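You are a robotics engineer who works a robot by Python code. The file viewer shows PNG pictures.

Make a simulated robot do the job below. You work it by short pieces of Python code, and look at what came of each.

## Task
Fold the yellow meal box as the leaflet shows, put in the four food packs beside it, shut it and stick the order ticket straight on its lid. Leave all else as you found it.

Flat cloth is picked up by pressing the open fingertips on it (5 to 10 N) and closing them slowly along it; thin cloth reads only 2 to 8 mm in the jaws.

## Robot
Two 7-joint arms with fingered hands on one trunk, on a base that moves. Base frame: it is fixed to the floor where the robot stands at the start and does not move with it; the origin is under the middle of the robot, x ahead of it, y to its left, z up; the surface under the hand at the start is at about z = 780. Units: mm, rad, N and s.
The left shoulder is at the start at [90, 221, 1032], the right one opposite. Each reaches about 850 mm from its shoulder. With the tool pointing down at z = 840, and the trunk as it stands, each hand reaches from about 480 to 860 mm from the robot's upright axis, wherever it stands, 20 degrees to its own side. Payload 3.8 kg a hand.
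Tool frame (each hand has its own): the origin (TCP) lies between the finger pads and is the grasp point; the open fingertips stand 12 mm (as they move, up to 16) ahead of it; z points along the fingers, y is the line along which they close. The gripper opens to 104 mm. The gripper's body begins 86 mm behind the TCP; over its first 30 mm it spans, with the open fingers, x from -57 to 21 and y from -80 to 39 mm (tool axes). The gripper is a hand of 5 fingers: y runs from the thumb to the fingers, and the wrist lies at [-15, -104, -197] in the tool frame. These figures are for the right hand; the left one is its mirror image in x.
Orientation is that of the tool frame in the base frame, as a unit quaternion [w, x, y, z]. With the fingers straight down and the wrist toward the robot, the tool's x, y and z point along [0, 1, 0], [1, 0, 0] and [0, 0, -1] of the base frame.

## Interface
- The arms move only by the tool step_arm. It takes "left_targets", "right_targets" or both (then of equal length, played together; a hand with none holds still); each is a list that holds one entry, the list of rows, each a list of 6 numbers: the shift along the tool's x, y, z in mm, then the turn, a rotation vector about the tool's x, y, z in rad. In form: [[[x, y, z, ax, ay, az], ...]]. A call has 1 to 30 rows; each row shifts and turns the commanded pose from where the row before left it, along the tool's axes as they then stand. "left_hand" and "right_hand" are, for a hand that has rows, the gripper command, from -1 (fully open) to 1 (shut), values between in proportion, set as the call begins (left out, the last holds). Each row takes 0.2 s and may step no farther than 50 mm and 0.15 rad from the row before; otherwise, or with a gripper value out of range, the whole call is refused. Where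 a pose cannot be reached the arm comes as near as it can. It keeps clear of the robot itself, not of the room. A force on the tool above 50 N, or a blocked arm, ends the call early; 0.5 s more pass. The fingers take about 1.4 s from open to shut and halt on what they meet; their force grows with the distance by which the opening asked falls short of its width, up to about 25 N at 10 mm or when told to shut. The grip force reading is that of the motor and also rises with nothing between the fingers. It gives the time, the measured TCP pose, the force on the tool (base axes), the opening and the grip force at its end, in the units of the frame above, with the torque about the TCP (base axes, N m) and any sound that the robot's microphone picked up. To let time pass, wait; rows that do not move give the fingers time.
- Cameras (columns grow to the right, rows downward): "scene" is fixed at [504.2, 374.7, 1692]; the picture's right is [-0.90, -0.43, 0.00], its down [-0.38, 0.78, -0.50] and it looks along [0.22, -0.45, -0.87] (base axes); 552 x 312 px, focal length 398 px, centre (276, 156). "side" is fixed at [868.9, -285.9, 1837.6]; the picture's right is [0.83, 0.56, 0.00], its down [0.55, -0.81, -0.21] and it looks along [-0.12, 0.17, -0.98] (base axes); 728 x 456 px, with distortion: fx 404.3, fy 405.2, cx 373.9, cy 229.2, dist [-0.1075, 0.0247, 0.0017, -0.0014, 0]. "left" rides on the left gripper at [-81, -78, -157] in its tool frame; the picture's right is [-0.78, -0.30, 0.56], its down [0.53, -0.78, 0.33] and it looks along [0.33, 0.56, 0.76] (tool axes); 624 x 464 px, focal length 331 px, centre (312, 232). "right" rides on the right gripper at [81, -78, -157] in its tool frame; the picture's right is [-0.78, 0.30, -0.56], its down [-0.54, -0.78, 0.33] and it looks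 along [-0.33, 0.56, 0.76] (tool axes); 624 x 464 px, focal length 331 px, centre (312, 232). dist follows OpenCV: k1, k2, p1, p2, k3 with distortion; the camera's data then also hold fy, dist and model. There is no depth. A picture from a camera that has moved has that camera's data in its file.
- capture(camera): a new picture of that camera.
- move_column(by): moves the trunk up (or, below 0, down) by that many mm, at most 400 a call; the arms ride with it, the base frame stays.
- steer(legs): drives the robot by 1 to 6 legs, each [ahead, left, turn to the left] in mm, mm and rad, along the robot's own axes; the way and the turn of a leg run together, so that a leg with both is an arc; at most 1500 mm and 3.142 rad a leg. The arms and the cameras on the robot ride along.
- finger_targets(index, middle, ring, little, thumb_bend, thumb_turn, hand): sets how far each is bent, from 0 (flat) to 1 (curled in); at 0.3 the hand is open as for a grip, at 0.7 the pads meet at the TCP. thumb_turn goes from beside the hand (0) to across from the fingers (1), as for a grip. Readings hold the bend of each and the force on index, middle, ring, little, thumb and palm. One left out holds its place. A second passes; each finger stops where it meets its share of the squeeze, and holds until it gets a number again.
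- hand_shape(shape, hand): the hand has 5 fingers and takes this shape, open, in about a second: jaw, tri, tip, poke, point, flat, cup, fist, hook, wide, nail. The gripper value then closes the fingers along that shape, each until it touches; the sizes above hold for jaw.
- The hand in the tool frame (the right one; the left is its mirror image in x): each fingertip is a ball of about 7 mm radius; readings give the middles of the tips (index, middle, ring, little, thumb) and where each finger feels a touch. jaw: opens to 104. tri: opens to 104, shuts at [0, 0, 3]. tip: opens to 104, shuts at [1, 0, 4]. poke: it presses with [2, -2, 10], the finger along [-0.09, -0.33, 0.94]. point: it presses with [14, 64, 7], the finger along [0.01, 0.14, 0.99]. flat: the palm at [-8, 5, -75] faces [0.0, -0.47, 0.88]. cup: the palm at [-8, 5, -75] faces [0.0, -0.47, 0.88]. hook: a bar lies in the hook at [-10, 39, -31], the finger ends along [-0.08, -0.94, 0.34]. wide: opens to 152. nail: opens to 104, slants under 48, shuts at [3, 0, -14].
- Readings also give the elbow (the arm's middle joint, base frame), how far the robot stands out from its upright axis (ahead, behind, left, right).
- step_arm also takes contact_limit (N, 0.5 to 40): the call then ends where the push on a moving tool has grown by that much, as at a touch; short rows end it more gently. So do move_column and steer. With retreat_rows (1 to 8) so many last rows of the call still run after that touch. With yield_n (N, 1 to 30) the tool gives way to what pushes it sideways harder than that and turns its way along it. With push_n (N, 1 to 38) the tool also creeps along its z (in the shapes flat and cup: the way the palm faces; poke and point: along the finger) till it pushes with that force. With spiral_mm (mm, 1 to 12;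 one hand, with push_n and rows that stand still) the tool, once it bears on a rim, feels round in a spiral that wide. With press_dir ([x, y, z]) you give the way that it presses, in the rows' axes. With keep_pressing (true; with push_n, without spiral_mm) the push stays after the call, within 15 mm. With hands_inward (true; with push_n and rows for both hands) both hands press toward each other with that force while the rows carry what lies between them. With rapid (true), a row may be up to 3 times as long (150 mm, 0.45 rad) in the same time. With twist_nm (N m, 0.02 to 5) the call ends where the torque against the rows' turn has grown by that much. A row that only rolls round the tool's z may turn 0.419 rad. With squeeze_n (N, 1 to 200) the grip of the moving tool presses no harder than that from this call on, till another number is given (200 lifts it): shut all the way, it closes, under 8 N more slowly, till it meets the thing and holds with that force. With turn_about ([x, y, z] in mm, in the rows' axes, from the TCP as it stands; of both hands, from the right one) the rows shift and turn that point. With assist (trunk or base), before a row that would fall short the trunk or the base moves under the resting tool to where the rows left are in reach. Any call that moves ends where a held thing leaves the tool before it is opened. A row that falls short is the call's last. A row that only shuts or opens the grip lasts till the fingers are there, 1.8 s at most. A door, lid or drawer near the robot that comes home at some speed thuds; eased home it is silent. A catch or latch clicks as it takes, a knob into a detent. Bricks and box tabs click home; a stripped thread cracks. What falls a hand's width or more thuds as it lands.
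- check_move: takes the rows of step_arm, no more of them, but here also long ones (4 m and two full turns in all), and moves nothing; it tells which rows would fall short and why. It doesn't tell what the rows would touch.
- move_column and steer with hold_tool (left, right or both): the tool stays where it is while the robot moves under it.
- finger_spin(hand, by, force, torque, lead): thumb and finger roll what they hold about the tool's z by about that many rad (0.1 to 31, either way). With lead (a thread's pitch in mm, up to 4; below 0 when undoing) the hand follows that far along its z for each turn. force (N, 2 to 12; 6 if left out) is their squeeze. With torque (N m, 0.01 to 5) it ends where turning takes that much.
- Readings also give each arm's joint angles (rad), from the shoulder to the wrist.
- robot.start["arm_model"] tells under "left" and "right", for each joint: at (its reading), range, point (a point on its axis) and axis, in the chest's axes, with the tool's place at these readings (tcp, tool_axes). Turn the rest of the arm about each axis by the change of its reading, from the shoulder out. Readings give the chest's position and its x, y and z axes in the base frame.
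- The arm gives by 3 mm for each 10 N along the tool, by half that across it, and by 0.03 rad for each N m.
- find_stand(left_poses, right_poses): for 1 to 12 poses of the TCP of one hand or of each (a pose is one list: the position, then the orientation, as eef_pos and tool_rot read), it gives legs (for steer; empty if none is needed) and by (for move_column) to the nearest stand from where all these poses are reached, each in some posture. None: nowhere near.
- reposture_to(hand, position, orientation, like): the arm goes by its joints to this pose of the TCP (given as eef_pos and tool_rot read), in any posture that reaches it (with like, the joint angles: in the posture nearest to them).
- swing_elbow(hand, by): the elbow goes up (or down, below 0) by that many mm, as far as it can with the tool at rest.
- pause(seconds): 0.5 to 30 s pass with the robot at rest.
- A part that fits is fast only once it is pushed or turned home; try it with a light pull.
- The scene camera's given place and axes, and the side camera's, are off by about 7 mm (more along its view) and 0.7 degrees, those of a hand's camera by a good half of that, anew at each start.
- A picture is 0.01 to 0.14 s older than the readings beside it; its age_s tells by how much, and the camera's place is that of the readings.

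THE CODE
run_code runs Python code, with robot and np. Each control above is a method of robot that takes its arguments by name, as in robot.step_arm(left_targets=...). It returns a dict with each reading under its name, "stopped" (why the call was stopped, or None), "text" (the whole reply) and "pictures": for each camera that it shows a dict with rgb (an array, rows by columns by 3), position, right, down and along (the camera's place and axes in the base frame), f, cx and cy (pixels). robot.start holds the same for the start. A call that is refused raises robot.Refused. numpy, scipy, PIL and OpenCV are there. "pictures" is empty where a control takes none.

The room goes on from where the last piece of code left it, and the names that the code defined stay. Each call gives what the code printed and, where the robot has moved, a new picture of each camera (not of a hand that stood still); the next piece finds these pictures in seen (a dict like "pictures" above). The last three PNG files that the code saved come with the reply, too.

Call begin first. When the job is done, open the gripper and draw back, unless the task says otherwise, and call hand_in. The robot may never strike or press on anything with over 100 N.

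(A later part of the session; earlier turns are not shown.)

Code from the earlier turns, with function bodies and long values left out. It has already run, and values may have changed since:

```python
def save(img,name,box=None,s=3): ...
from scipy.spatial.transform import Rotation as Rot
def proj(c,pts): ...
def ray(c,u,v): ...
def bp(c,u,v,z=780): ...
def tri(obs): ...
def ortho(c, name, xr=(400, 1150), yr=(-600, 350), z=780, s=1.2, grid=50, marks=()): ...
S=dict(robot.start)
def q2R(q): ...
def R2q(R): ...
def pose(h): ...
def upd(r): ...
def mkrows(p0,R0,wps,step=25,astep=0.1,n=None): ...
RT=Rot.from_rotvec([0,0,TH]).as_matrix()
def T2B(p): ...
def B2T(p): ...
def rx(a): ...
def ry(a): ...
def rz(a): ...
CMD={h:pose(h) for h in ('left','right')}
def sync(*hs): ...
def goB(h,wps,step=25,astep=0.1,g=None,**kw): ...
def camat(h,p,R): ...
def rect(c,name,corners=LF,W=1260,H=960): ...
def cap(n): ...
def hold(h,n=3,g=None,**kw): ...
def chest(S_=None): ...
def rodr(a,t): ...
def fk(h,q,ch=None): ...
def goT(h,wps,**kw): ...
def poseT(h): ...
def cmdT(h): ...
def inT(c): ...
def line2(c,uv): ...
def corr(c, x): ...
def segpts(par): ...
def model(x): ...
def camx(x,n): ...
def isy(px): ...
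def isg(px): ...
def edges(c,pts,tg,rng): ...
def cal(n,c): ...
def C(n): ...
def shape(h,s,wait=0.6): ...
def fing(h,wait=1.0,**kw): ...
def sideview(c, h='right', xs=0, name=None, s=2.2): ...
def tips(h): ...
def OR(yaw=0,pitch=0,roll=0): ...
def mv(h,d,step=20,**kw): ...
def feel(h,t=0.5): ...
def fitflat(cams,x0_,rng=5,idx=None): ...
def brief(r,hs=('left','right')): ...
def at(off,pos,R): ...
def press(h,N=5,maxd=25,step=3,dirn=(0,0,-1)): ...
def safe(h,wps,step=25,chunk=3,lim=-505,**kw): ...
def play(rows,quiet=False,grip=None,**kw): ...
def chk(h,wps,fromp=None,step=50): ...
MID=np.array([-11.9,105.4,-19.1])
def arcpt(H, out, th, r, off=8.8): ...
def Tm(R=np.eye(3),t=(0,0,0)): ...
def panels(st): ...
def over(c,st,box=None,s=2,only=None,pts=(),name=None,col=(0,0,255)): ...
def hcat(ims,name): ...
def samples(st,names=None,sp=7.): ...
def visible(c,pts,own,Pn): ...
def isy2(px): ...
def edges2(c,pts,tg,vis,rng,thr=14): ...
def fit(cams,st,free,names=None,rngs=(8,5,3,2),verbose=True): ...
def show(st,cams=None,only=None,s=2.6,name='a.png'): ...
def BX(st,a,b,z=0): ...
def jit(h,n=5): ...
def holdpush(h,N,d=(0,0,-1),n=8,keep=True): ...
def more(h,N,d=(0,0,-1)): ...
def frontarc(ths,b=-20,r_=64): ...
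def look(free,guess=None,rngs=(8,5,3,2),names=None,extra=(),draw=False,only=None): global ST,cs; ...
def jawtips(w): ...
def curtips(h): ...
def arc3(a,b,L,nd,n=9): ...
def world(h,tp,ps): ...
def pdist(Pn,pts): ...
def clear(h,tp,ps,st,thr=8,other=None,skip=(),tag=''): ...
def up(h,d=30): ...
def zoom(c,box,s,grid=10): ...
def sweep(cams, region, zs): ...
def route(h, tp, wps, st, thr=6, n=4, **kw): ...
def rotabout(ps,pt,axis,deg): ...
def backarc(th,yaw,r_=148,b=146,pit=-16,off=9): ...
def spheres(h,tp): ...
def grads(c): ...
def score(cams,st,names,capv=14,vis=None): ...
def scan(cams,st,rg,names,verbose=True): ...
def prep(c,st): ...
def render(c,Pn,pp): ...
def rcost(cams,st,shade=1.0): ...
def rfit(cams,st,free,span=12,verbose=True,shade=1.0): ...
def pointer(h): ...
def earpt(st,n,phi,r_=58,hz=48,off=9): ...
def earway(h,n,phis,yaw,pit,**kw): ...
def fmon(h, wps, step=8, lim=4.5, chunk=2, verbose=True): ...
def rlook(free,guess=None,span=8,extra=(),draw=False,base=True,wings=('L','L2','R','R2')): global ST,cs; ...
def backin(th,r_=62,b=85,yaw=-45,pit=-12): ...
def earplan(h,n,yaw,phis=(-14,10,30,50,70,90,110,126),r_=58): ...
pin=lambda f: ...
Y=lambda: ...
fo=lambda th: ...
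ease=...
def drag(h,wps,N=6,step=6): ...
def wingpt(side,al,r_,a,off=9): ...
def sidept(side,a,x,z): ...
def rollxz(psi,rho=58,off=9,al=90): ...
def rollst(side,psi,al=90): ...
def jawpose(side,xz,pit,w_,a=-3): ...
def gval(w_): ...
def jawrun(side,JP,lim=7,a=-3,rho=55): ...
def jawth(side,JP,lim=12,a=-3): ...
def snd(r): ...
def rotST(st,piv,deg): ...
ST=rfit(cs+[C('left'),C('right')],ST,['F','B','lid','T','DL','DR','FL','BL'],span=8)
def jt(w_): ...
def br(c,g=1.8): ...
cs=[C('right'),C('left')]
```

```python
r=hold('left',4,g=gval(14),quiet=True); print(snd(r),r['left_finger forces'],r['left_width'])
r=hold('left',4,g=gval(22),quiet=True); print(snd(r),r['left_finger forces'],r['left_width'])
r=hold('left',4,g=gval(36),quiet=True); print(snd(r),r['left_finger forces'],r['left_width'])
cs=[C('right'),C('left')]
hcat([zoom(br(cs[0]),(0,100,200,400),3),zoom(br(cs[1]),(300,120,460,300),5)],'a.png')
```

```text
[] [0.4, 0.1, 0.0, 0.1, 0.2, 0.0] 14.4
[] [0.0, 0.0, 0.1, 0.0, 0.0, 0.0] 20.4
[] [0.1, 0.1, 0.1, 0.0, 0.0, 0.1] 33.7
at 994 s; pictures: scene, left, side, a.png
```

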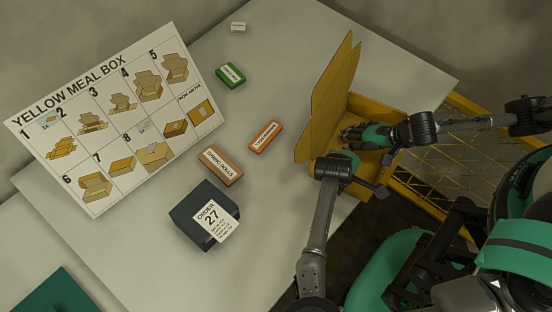

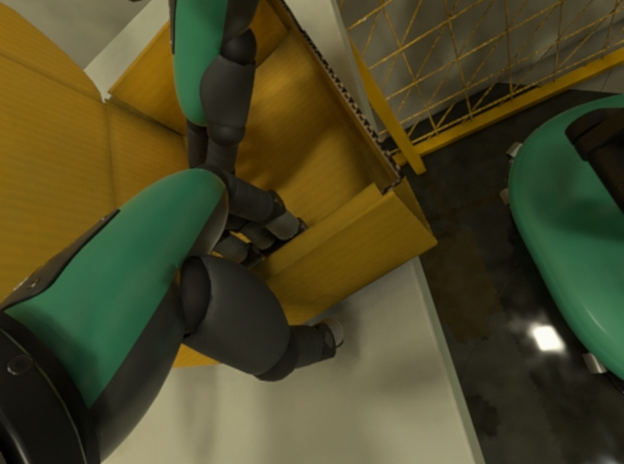

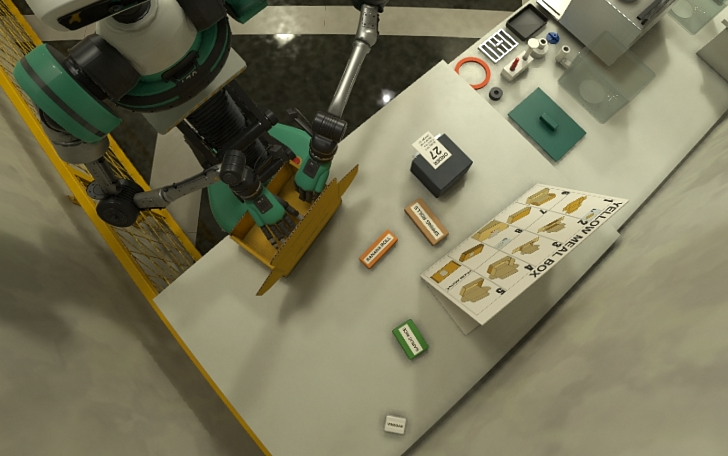

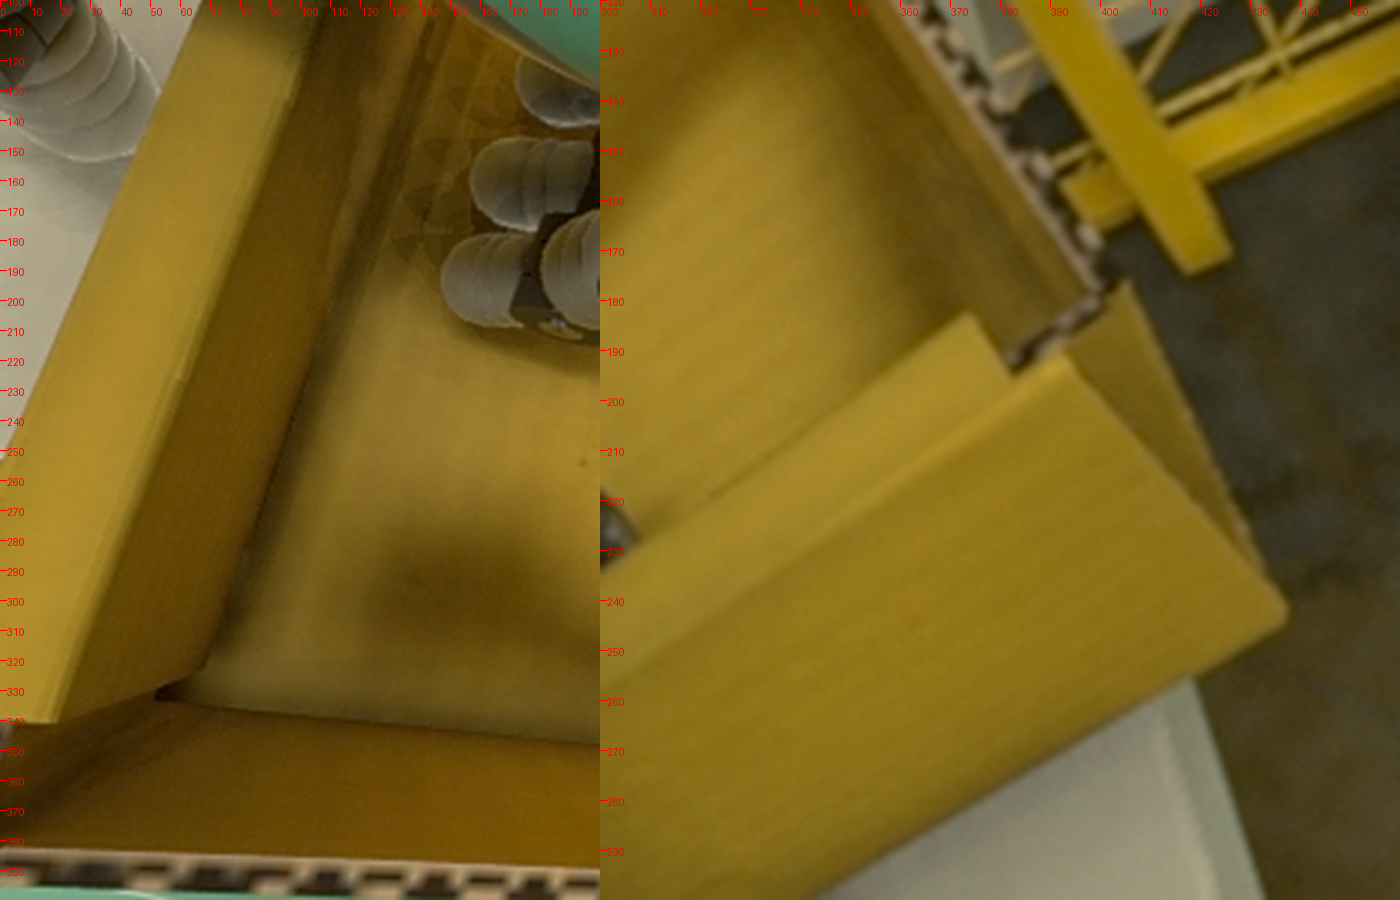

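```python
def both(wl,wr,step=8,astep=0.05,**kw):
    n=[]; pl,Rl=cmdT('left'); pr,Rr=cmdT('right')
    for (a,A),(b,B) in zip(wl,wr):
        n.append(int(max(1,np.ceil(np.linalg.norm(a-pl)/step),np.ceil(np.linalg.norm(b-pr)/step),np.ceil(Rot.from_matrix(Rl.T@A).magnitude()/astep),np.ceil(Rot.from_matrix(Rr.T@B).magnitude()/astep)))); pl,Rl,pr,Rr=a,A,b,B
    return play({'left':mkrows(*CMD['left'],[(T2B(p),RT@R) for p,R in wl],n=n),'right':mkrows(*CMD['right'],[(T2B(p),RT@R) for p,R in wr],n=n)},**kw)
def carry(ps,st0,st1):
    Rr=rz(st1['yaw']-st0['yaw']); return (BX(st1,0,0)+Rr@(ps[0]-BX(st0,0,0)),Rr@ps[1])
mv('left',[0,0,8],quiet=True)
r=hold('left',6,g=gval(8),quiet=True); print(r['left_finger forces'],r['left_width'])
ease('right',6)
rlook([],wings=('F','R','L'))
st1=dict(ST,u=622,v=35,yaw=0)
sts=[dict(ST,**{k:ST[k]+(st1[k]-ST[k])*t for k in('u','v','yaw')}) for t in (0.5,1)]
wl=[carry(cmdT('left'),ST,s) for s in sts]
pr,Rr=cmdT('right'); tipr=pr+Rr@MID
wr=[at(MID,carry((tipr,Rr),ST,s)[0],Rr) for s in sts]
clear('left',jawtips(8),wl[-1],st1,thr=25,skip=('L','L1','L2','FL','BL','base','table'),other=('right','flat',wr[-1]))
clear('right','flat',wr[-1],st1,thr=15,skip=('base','table'))
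print(chk('left',wl),chk('right',wr))
```

```text
[2.0, 0.8, 0.7, 0.0, 5.2, 0.0] 9.8
right eased to [1.42, -2.17, 5.34]
{'u': 581.5, 'v': -69.2, 'yaw': 12.8} n [84, 97] med 0.38
 l reach 459 
 r reach 426 
True True
at 1004 s; pictures: scene, right, left, side
```

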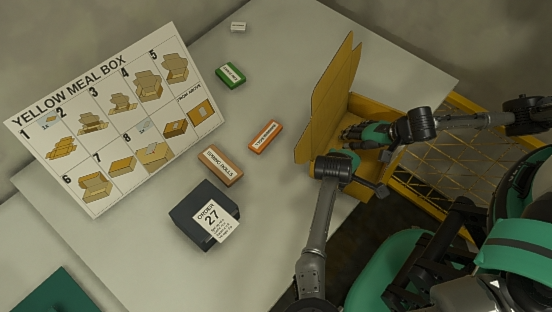

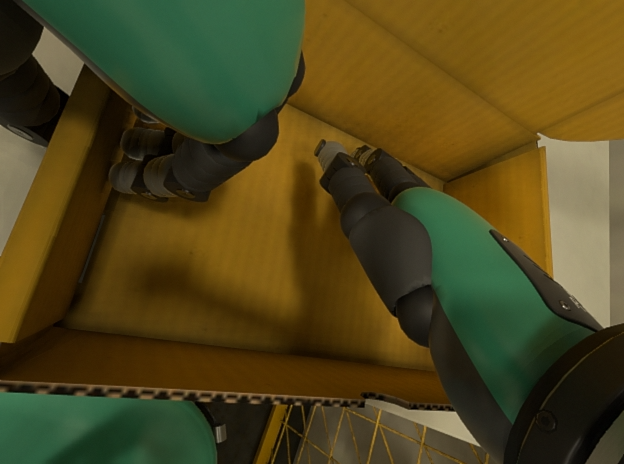

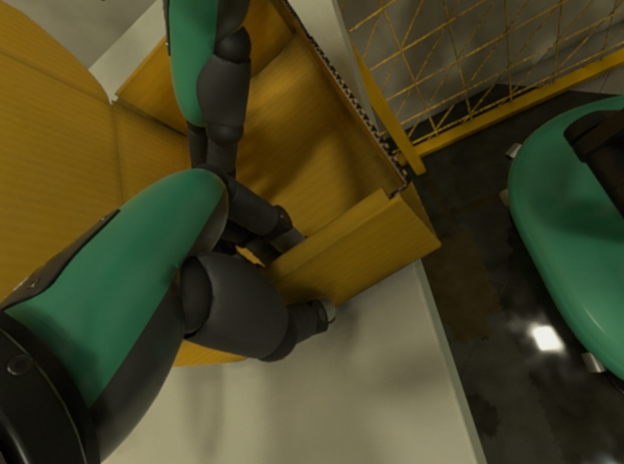

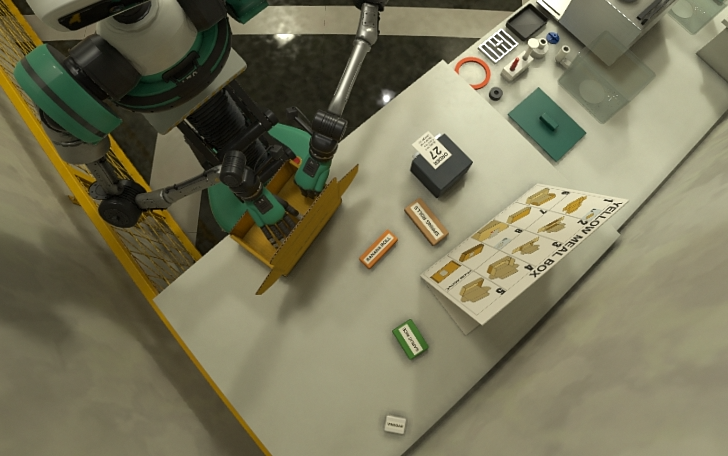

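```python
r=both(wl,wr,step=8)
print(snd(r))
r=hold('left',5,g=gval(36),quiet=True)
ST=st1
cs=[C('side'),C('scene')]
ST=fit(cs,ST,['u','v','yaw'],names=['F','R','L','lid','T','DL','DR'],rngs=(10,6,3,2))
show(ST,cs)
```

```text
L T[613.1 153.5 814.1] F[-1.1 -0.9  0.2] ff[0.3, 0.8, 0.9, 0.0, 1.0, 0.1] err[ 2.6 -1.5  1.2] ae0.2 elb[ 369.  417. 1101.] [None, [10.8, 3.6, 5.3], [27.9, 4.2, 1.6], None, [-1.7, -6.5, 2.8]]
R T[565.7  17.  788.1] F[-0.2 -1.6  5.8] ff[0.0, 5.9, 0.1, 0.1, 0.1, 0.1] err[3.  1.3 2.7] ae1.1 elb[ 335. -263.  904.] [None, [-10.8, 107.9, -15.3], None, None, None]
[]
{'u': 618.9, 'v': 33.2, 'yaw': -1.3} n [176, 235] med 0.54
at 1011 s; pictures: scene, right, left, side, a.png
```

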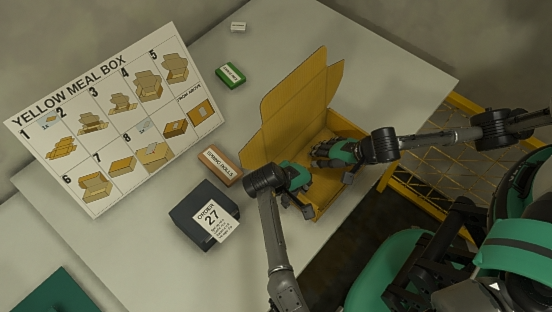

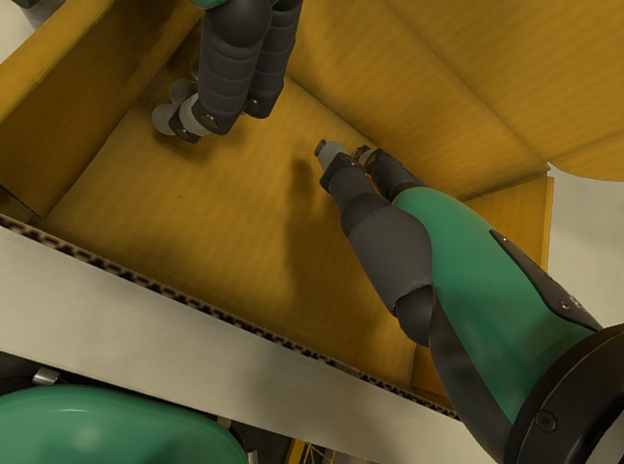

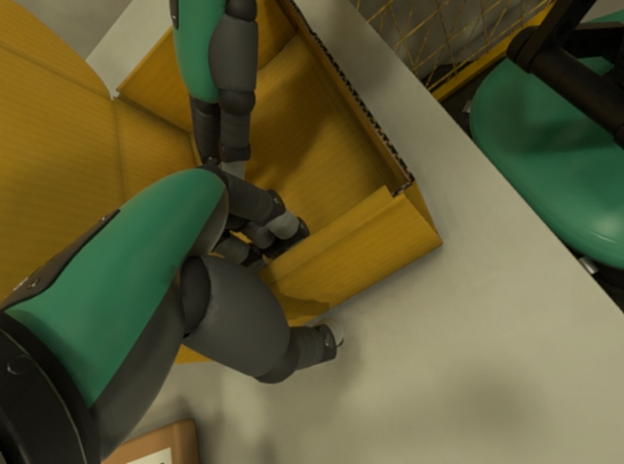

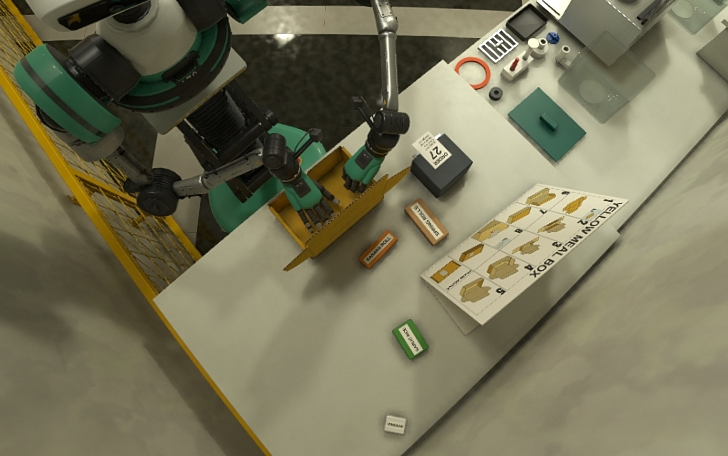

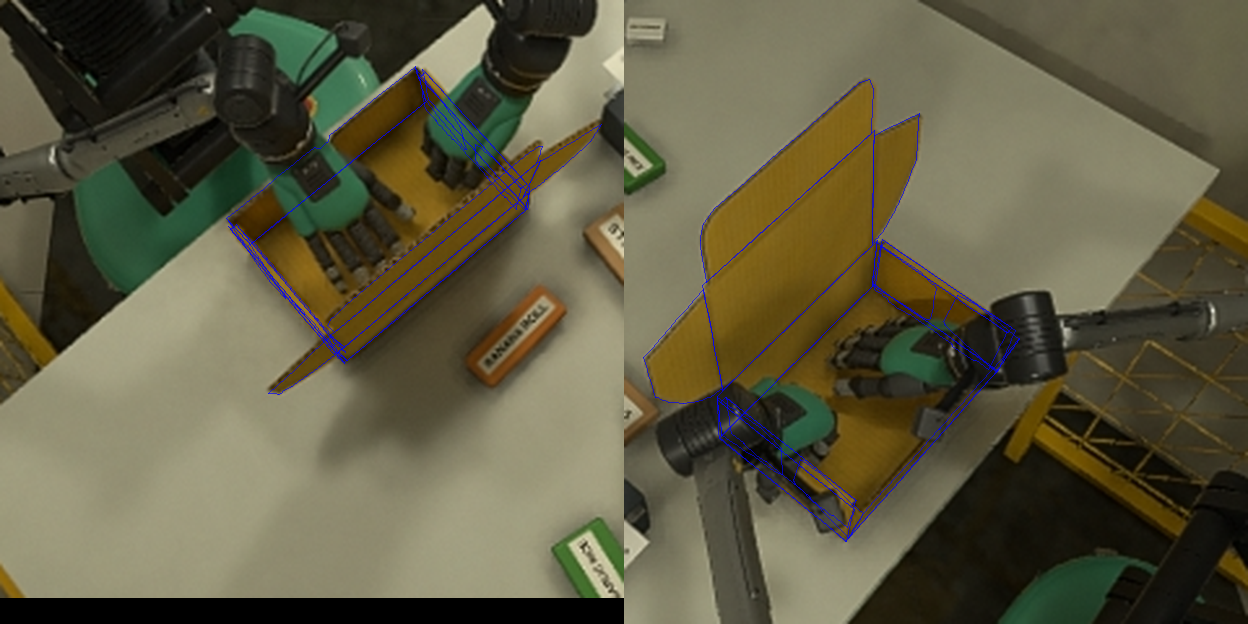

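```python
pl,Rl=cmdT('left'); pr,Rr=cmdT('right')
wl=[(pl+[0,0,80],Rl),(pl+[-70,60,110],OR(-75,0))]
wr=[(pr+[0,0,35],Rr),(pr+[0,0,115],Rr),(pr+[0,-100,135],OR(25,10)),(np.array([600,-230,930.]),OR(55,0))]
a=route('left',jawtips(36),wl,ST,thr=8); b=route('right','flat',wr,ST,thr=4,skip=('base','table'))
if a and b:
    goT('left',wl,step=20); up('right',35); safe('right',wr[1:],step=18)
    shape('right','jaw')
cs=[C('side'),C('scene')]
ST=fit(cs,ST,['u','v','yaw'],names=['F','R','L','lid','T','DL','DR'],rngs=(10,6,3,2))
print(S['stands out'],S['robot x, y, heading'],B2T(S['chest position']))
```

```text
L T[540.6 215.3 921.3] F[0.2 0.7 0.2] ff[0.0, 0.0, 0.0, 0.1, 0.1, 0.1] err[ 0.1  0.3 -1.6] ae0.3 elb[ 242.  482. 1153.] 
swing [ 304. -482. 1012.]
swing [ 292. -470.  989.]
R T[ 601.1 -231.1  930.1] F[0.8 0.6 0.4] ff[0.0, 0.1, 0.0, 0.0, 0.0, 0.0] err[ 1.1 -1.1  0.1] ae0.3 elb[ 291. -494. 1026.] 
{'u': 618.3, 'v': 34.2, 'yaw': -1.3} n [214, 274] med 0.6
[522.0, 360.0, 576.0, 521.0] [140.7, -67.2, -0.226] [ 158.7  -30.1 1168.4]
at 1024 s; pictures: scene, right, left, side
```

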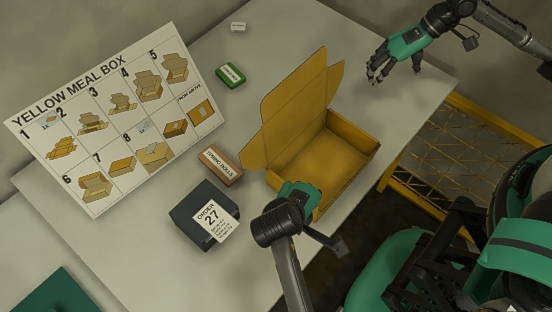

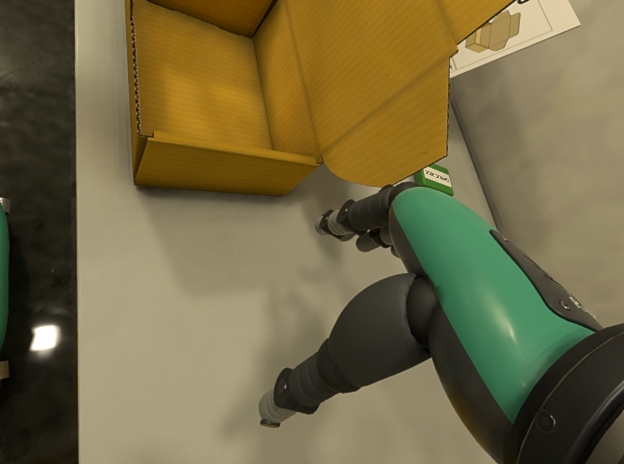

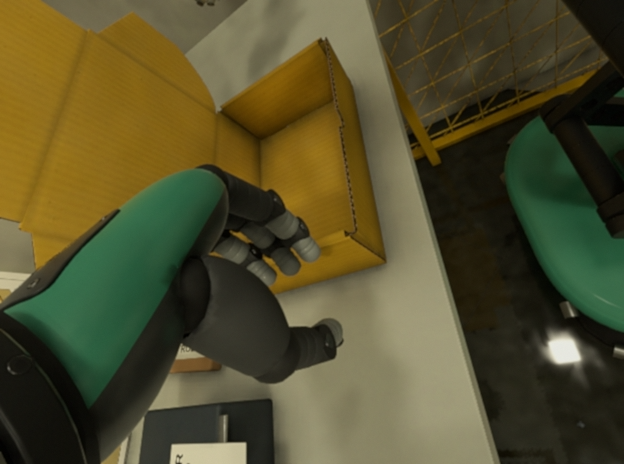

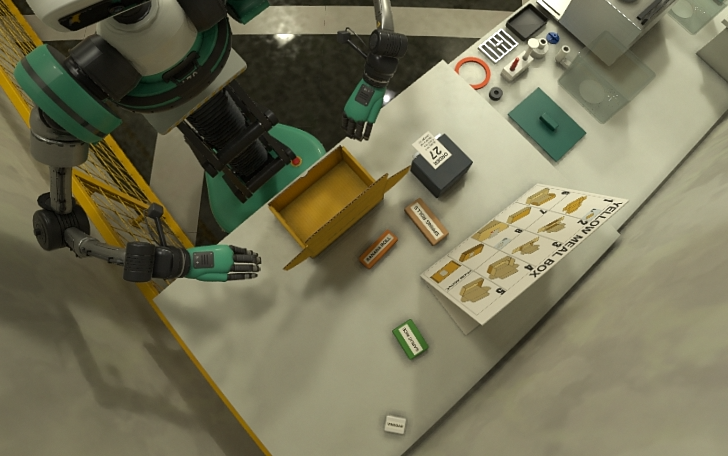

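```python
cS,cC,cL=C('side'),C('scene'),C('left')
hcat([zoom(br(cS),(160,80,340,240),4),zoom(br(cC),(370,160,552,312),4),zoom(br(cL),(460,0,624,340),2.4)],'a.png')
```

```text
at 1024 s; pictures: a.png
```

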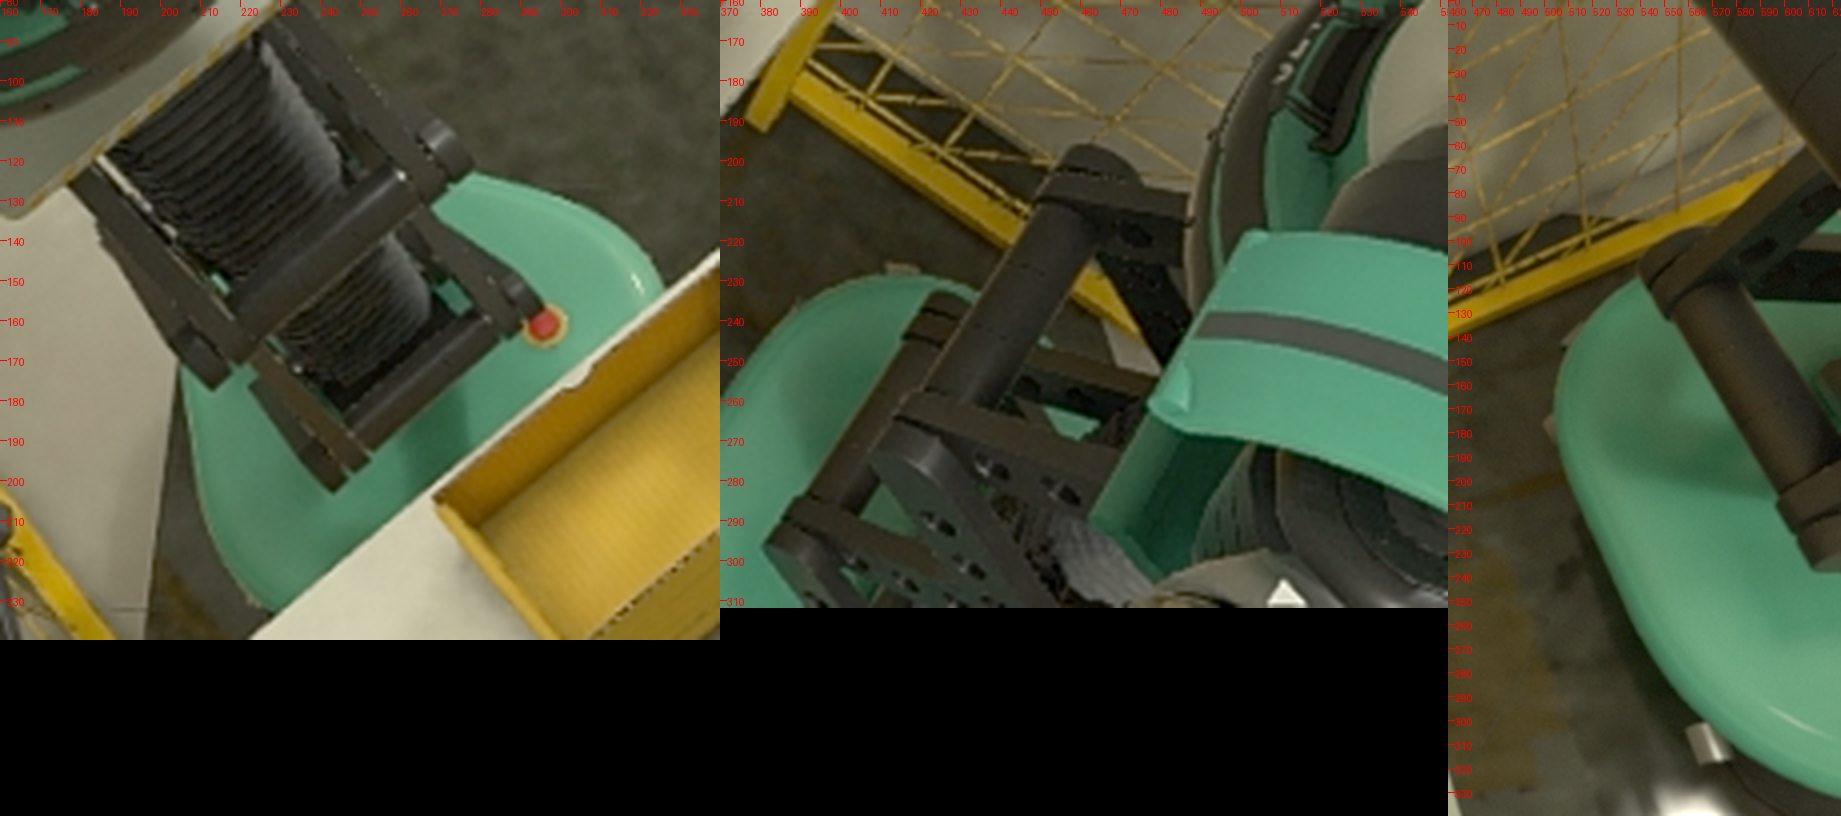

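```python
print('upper R',tri([(cS,221,158),(cC,457,214)])); print('upper L',tri([(cS,259,128),(cC,428,261)]))
print('lower R',tri([(cS,247,188),(cC,424,249)])); print('lower L',tri([(cS,281,162),(cC,398,288)]))
print('base front',[bp(cL,*p,z=z).round() for p in [(520,230),(545,280),(506,170)] for z in (150,250)])
def fs(left=None,right=None):
    a={}
    for h,P in (('left',left),('right',right)):
        if P:
            a[h+'_poses']=[]
            for p,R in P:
                q=Rot.from_matrix(RT@R).as_quat(); a[h+'_poses'].append([float(x) for x in np.r_[T2B(p),q[3],q[:3]]])
    r=robot.find_stand(**a); print(r['text'][:300]); return r
for ya,pi in [(40,0),(40,-20),(40,-35),(-50,0)]:
    print(ya,pi,end=' '); fs(right=[(np.array([1143,-207,792.]),OR(ya,pi))])
for ya,pi in [(80,0),(80,-20),(-10,-20)]:
    print(ya,pi,end=' '); fs(right=[(np.array([1006,-40,792.]),OR(ya,pi))])
print(S['trunk travel left (down, up)'])
```

```text
upper R (array([ 288.01, -100.13,  759.5 ]), [array([-0.2, -0.1]), array([-0.3,  0. ])])
upper L (array([280.42,  42.75, 740.04]), [array([0.3, 0.1]), array([ 0.3, -0. ])])
lower R (array([ 278.05, -107.52,  466.82]), [array([0.2, 0.1]), array([ 0.3, -0. ])])
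lower L (array([277.22,  45.62, 453.68]), [array([-0.3, -0.1]), array([-0.4,  0. ])])
base front [array([389., -58., 150.]), array([395., -22., 250.]), array([383.,  76., 150.]), array([389.,  97., 250.]), array([ 364., -233.,  150.]), array([ 372., -179.,  250.])]
40 0 legs: [[150.0, -150.0, 0.0], [0.0, 0.0, 1.047]]
by: -100.0
40 -20 legs: [[150.0, -150.0, 0.0], [0.0, 0.0, 1.047]]
by: -100.0
40 -35 legs: [[150.0, -150.0, 0.0], [0.0, 0.0, 1.047]]
by: -100.0
-50 0 legs: [[150.0, -75.0, 0.0], [0.0, 0.0, 1.047]]
by: -100.0
80 0 legs: [[150.0, 0.0, 0.0], [0.0, 0.0, 0.524]]
by: -100.0
80 -20 legs: [[150.0, 0.0, 0.0], [0.0, 0.0, 0.524]]
by: -100.0
-10 -20 legs: [[150.0, 75.0, 0.0]]
by: -100.0
[-241.0, 215.0]
at 1024 s; pictures: scene, side
```

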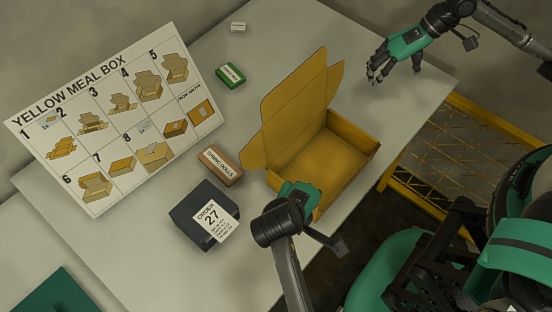

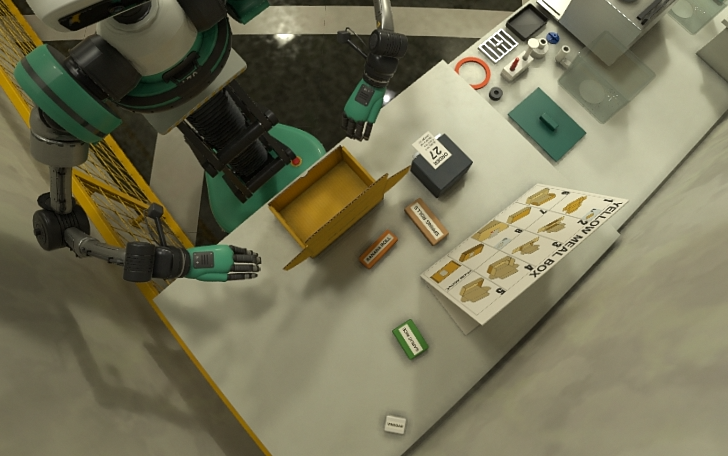

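```python
hcat([ortho(cS,None,(940,1200),(-290,40),z=798,s=3,grid=20),ortho(cC,None,(940,1200),(-290,40),z=798,s=3,grid=20)],'a.png')
print([bp(cS,*p,z=z).round() for p in [(163,134),(245,62)] for z in (900,950,1000)])
print(robot.start['stands out'],robot.start['chest position'],robot.start['chest axes'])
```

```text
[array([ 209., -169.,  900.]), array([ 247., -163.,  950.]), array([ 284., -158., 1000.]), array([190., 118., 900.]), array([229., 109., 950.]), array([ 267.,   99., 1000.])]
[621.0, 316.0, 459.0, 545.0] [52.8, 0.4, 1043.2] [[0.9593, 0.0, -0.2826], [0.0, 1.0, 0.0], [0.2826, 0.0, 0.9593]]
at 1024 s; pictures: a.png
```

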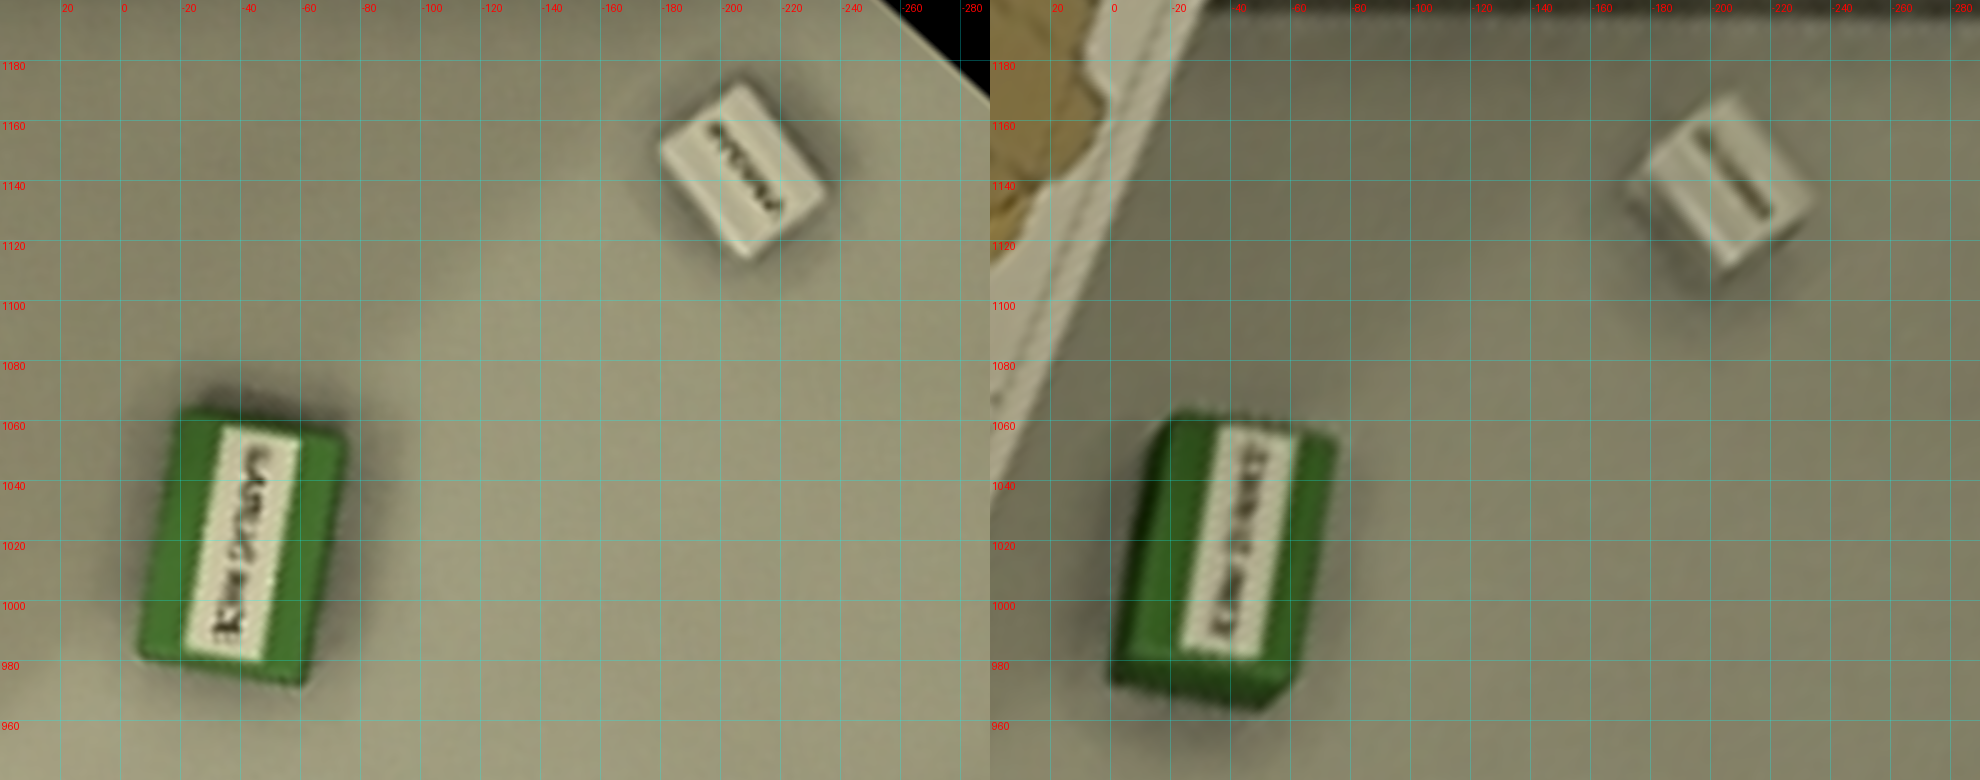

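```python
def base():
    x,y,th=S['robot x, y, heading']; p=B2T([x,y,0]); hd=np.degrees(th)+14
    return np.round([p[0],p[1],hd],1)
def shs(): return [B2T(fk(h,S[h+'_joint angles'])[2][1]).round() for h in('left','right')]
w=[(np.array([700,-275,930.]),OR(45,0)),(np.array([820,-265,920.]),OR(38,0))]
if route('right','jaw',w,ST,thr=25): safe('right',w,step=25)
r=upd(robot.move_column(by=-110,hold_tool='both')); print(r['stopped']); sync(); brief(r)
print(base(),shs(),S['stands out'])
```

```text
R T[ 823.4 -264.3  917.3] F[0.2 0.1 0.6] ff[0.0, 0.0, 0.0, 0.1, 0.1, 0.0] err[ 3.4  0.7 -2.7] ae0.6 elb[ 435. -373. 1030.] 
None
L T[540.7 216.1 922.5] F[-0.5 -0.2  1.1] ff[0.0, 0.0, 0.0, 0.0, 0.1, 0.0] err[0. 0. 0.] ae0.0 elb[ 252.  486. 1051.] 
R T[ 823.7 -264.9  918.8] F[0.2 0.8 0.6] ff[0.0, 0.0, 0.0, 0.0, 0.1, 0.1] err[0. 0. 0.] ae0.0 elb[ 480. -393.  938.] 
[152.8 -31.2   1.1] [array([ 238.,  193., 1039.]), array([ 245., -249., 1039.])] [747.0, 360.0, 581.0, 441.0]
at 1030 s; pictures: scene, right, side
```

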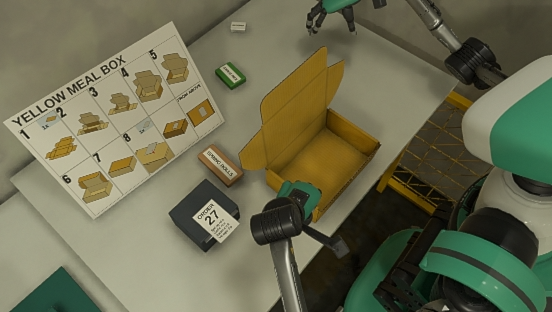

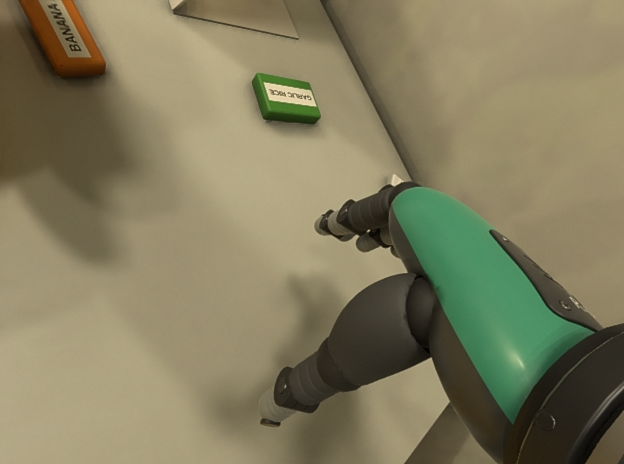

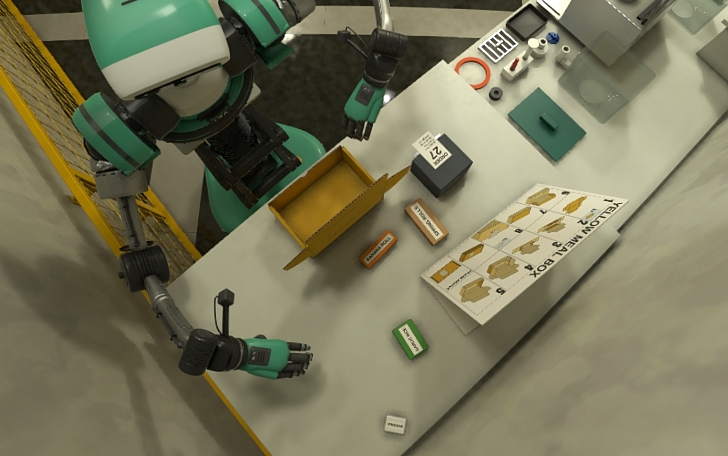

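```python
def drive(u,v,hd,**kw):
    b=base(); d=rz(-b[2])@np.array([u-b[0],v-b[1],0]); legs=[]
    t=float(np.radians(hd-b[2]))
    if abs(t)>0.01 and np.hypot(*d[:2])<5: legs=[[0,0,t]]
    elif abs(t)<=0.01: legs=[[float(d[0]),float(d[1]),0]]
    else: legs=[[float(d[0]),float(d[1]),0],[0,0,t]]
    r=upd(robot.steer(legs=legs,**kw)); sync(); print('stopped',r['stopped'],r.get('cut short'),snd(r),base(),shs()); brief(r); return r
r=drive(153,-31,31,hold_tool='right')
if not r['stopped']: r=drive(215,-35,base()[2],hold_tool='right')
cS,cC=C('side'),C('scene')
hcat([zoom(br(cS),(130,60,340,260),4),zoom(br(cC),(350,100,552,312),4)],'a.png')
```

```text
stopped None None [] [154.  -31.4  31.6] [array([ 113.,  204., 1040.]), array([ 344., -173., 1040.])]
L T[363.2 379.  921.8] F[-0.7 -0.9 -0.4] ff[0.0, 0.0, 0.0, 0.0, 0.0, 0.0] err[0. 0. 0.] ae0.0 elb[ -24.  467. 1050.] 
R T[ 825.1 -258.5  917.7] F[ 0.3 -0.2  0.6] ff[0.1, 0.0, 0.1, 0.1, 0.0, 0.0] err[0. 0. 0.] ae0.0 elb[ 507. -369.  894.] 
stopped None None [] [213.3 -37.8  31.2] [array([ 175.,  200., 1039.]), array([ 405., -177., 1039.])]
L T[423.8 374.6 921.4] F[ 1.  -0.8 -0.2] ff[0.0, 0.0, 0.0, 0.0, 0.1, 0.0] err[0. 0. 0.] ae0.0 elb[  39.  459. 1050.] 
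R T[ 825.3 -258.6  917.6] F[-0.2 -1.   0.2] ff[0.1, 0.0, 0.0, 0.0, 0.0, 0.0] err[0. 0. 0.] ae0.0 elb[ 545. -367.  865.]
at 1037 s; pictures: scene, right, left, side, a.png
```

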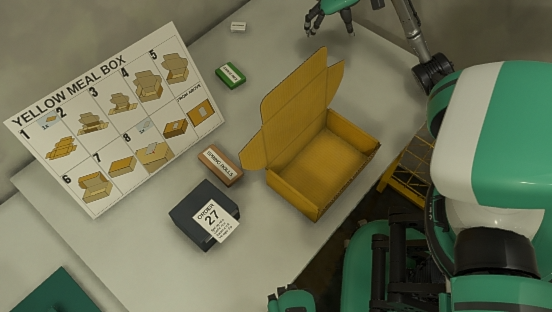

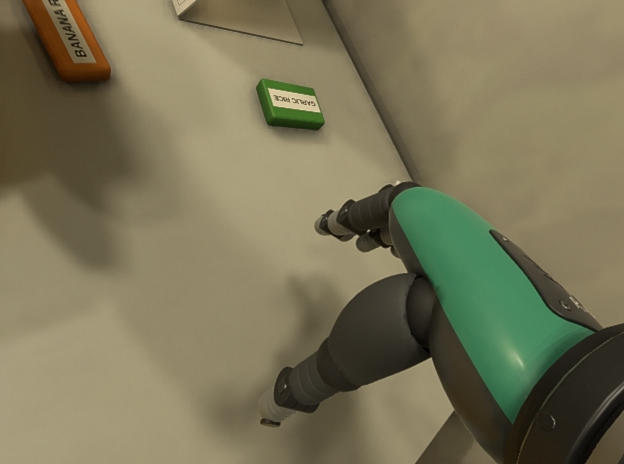

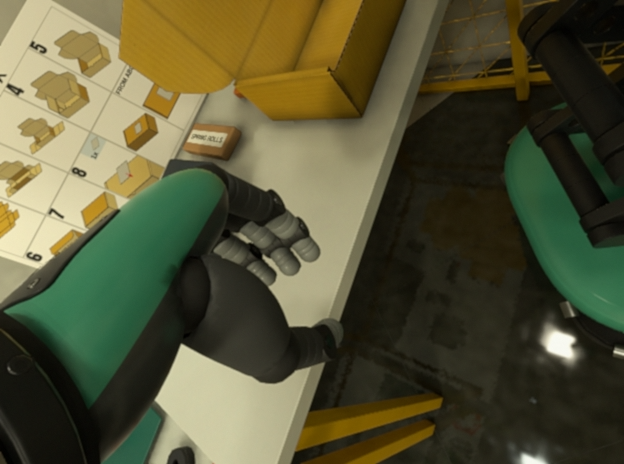

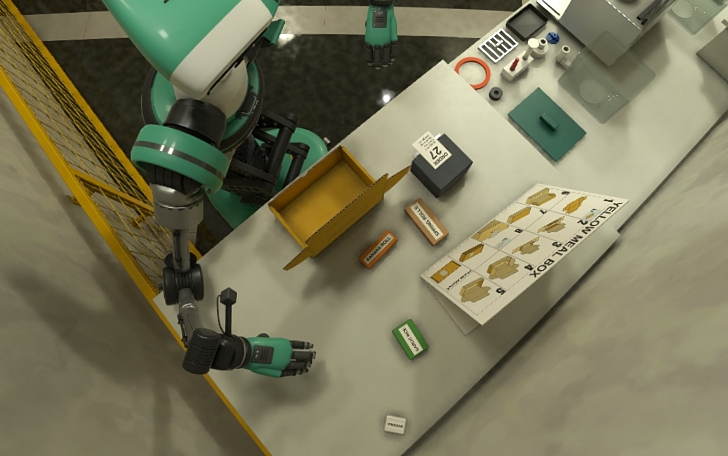

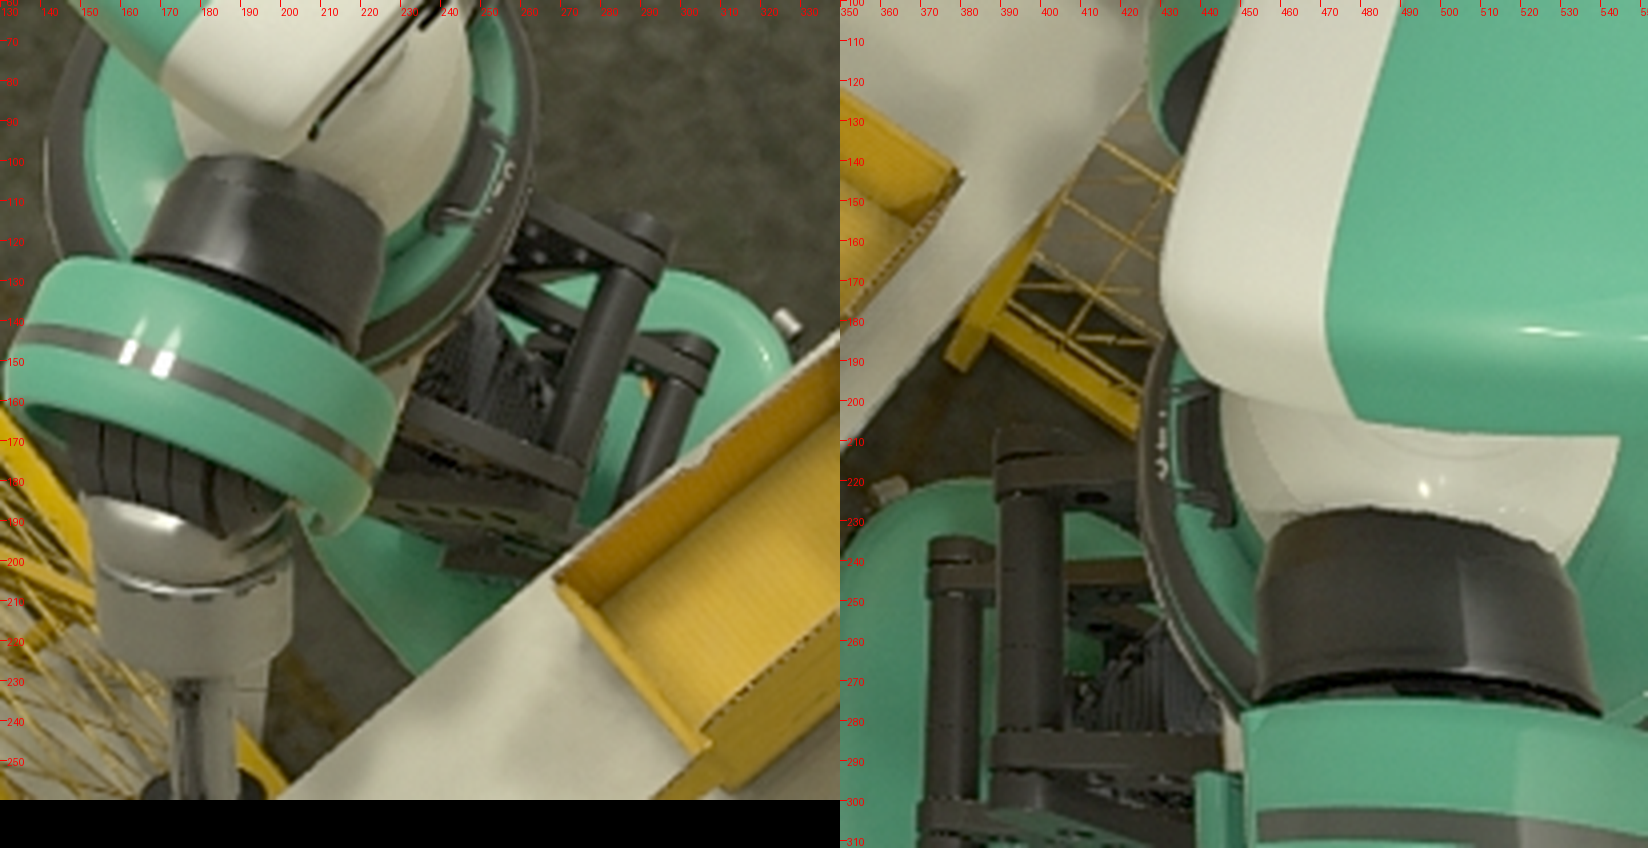

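```python
print(tri([(cS,274,186),(cC,389,211)]),tri([(cS,296,126),(cC,389,292)]))
r=upd(robot.swing_elbow(hand='right',by=70)); brief(r,['right'])
w=[(np.array([960,-240,890.]),OR(38,0))]
if route('right','jaw',w,ST,thr=25): goT('right',w,step=25)
print(S['stands out'])
```

```text
(array([425.75, -36.98, 677.73]), [array([-0.2, -0. ]), array([-0.2,  0. ])]) (array([308.38, 141.3 , 659.56]), [array([-0.5, -0.1]), array([-0.6,  0. ])])
R T[ 825.6 -258.4  917.6] F[ 0.   0.  -0.4] ff[0.0, 0.0, 0.0, 0.0, 0.1, 0.1] err[0.4 0.2 0. ] ae0.1 elb[ 498. -433.  935.] 
R T[ 960.8 -240.9  890.8] F[0.1 0.1 0. ] ff[0.0, 0.0, 0.1, 0.1, 0.0, 0.1] err[ 0.8 -0.9  0.8] ae0.3 elb[ 581. -417. 1034.] 
[607.0, 362.0, 580.0, 637.0]
at 1040 s; pictures: scene, right, side
```

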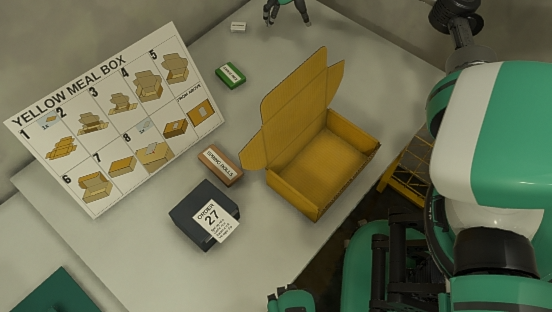

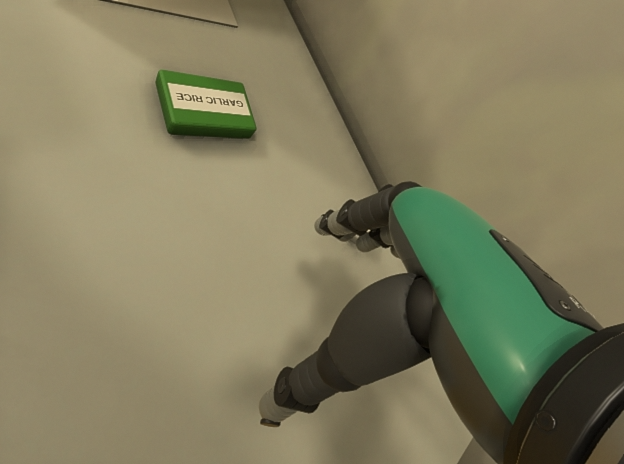

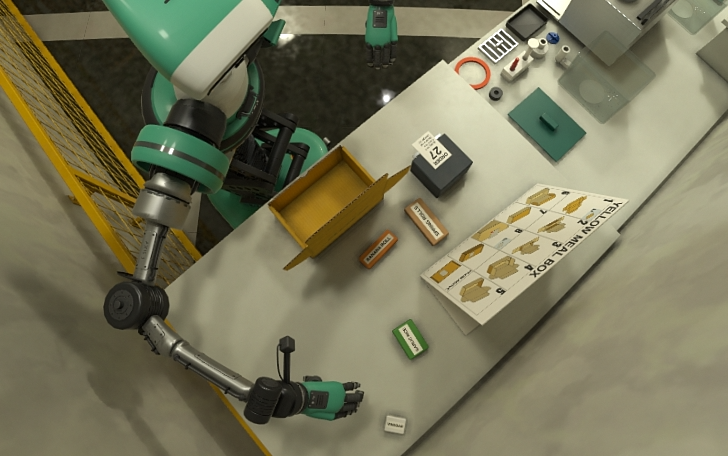

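```python
r=drive(253,-55,37,hold_tool='right')
Rv=OR(38,0); pv=np.array([1143,-207,0.])
ex=Rv[:,0]; ey=Rv[:,1]
w=[(pv-ey*12+ex*3+[0,0,850],Rv)]
clear('right','jaw',w[0],ST); clear('right','jaw',(pv-ey*8+ex*3+[0,0,793],Rv),ST,thr=10)
if route('right','jaw',w,ST,thr=20): goT('right',w,step=20,g=gval(85))
cR,cS=C('right'),C('side')
hcat([ortho(cR,None,(1060,1200),(-290,-130),z=796,s=4,grid=20,marks=[t[:2] for t in tips('right')]),ortho(cS,None,(1060,1200),(-290,-130),z=796,s=4,grid=20)],'a.png')
```

```text
stopped None None [] [254.3 -48.1  37. ] [array([ 191.,  179., 1041.]), array([ 458., -174., 1041.])]
L T[422.1 376.6 921.8] F[-0.2  0.  -0.2] ff[0.0, 0.0, 0.1, 0.0, 0.1, 0.0] err[0. 0. 0.] ae0.0 elb[  33.  423. 1050.] 
R T[ 959.2 -241.7  889.7] F[ 0.4 -0.2  0.6] ff[0.0, 0.0, 0.0, 0.1, 0.0, 0.0] err[0. 0. 0.] ae0.0 elb[ 601. -415.  957.] 
 r reach 612 
 r reach 617 table:m8:2 vin:i8:3
R T[1129.3 -212.5  851.5] F[ 0.1  0.8 -0.2] ff[0.0, 0.0, 0.0, 0.0, 0.1, 0.1] err[-2.4 -0.5  1.5] ae0.4 elb[ 728. -284. 1077.]
at 1045 s; pictures: scene, right, left, side, a.png
```

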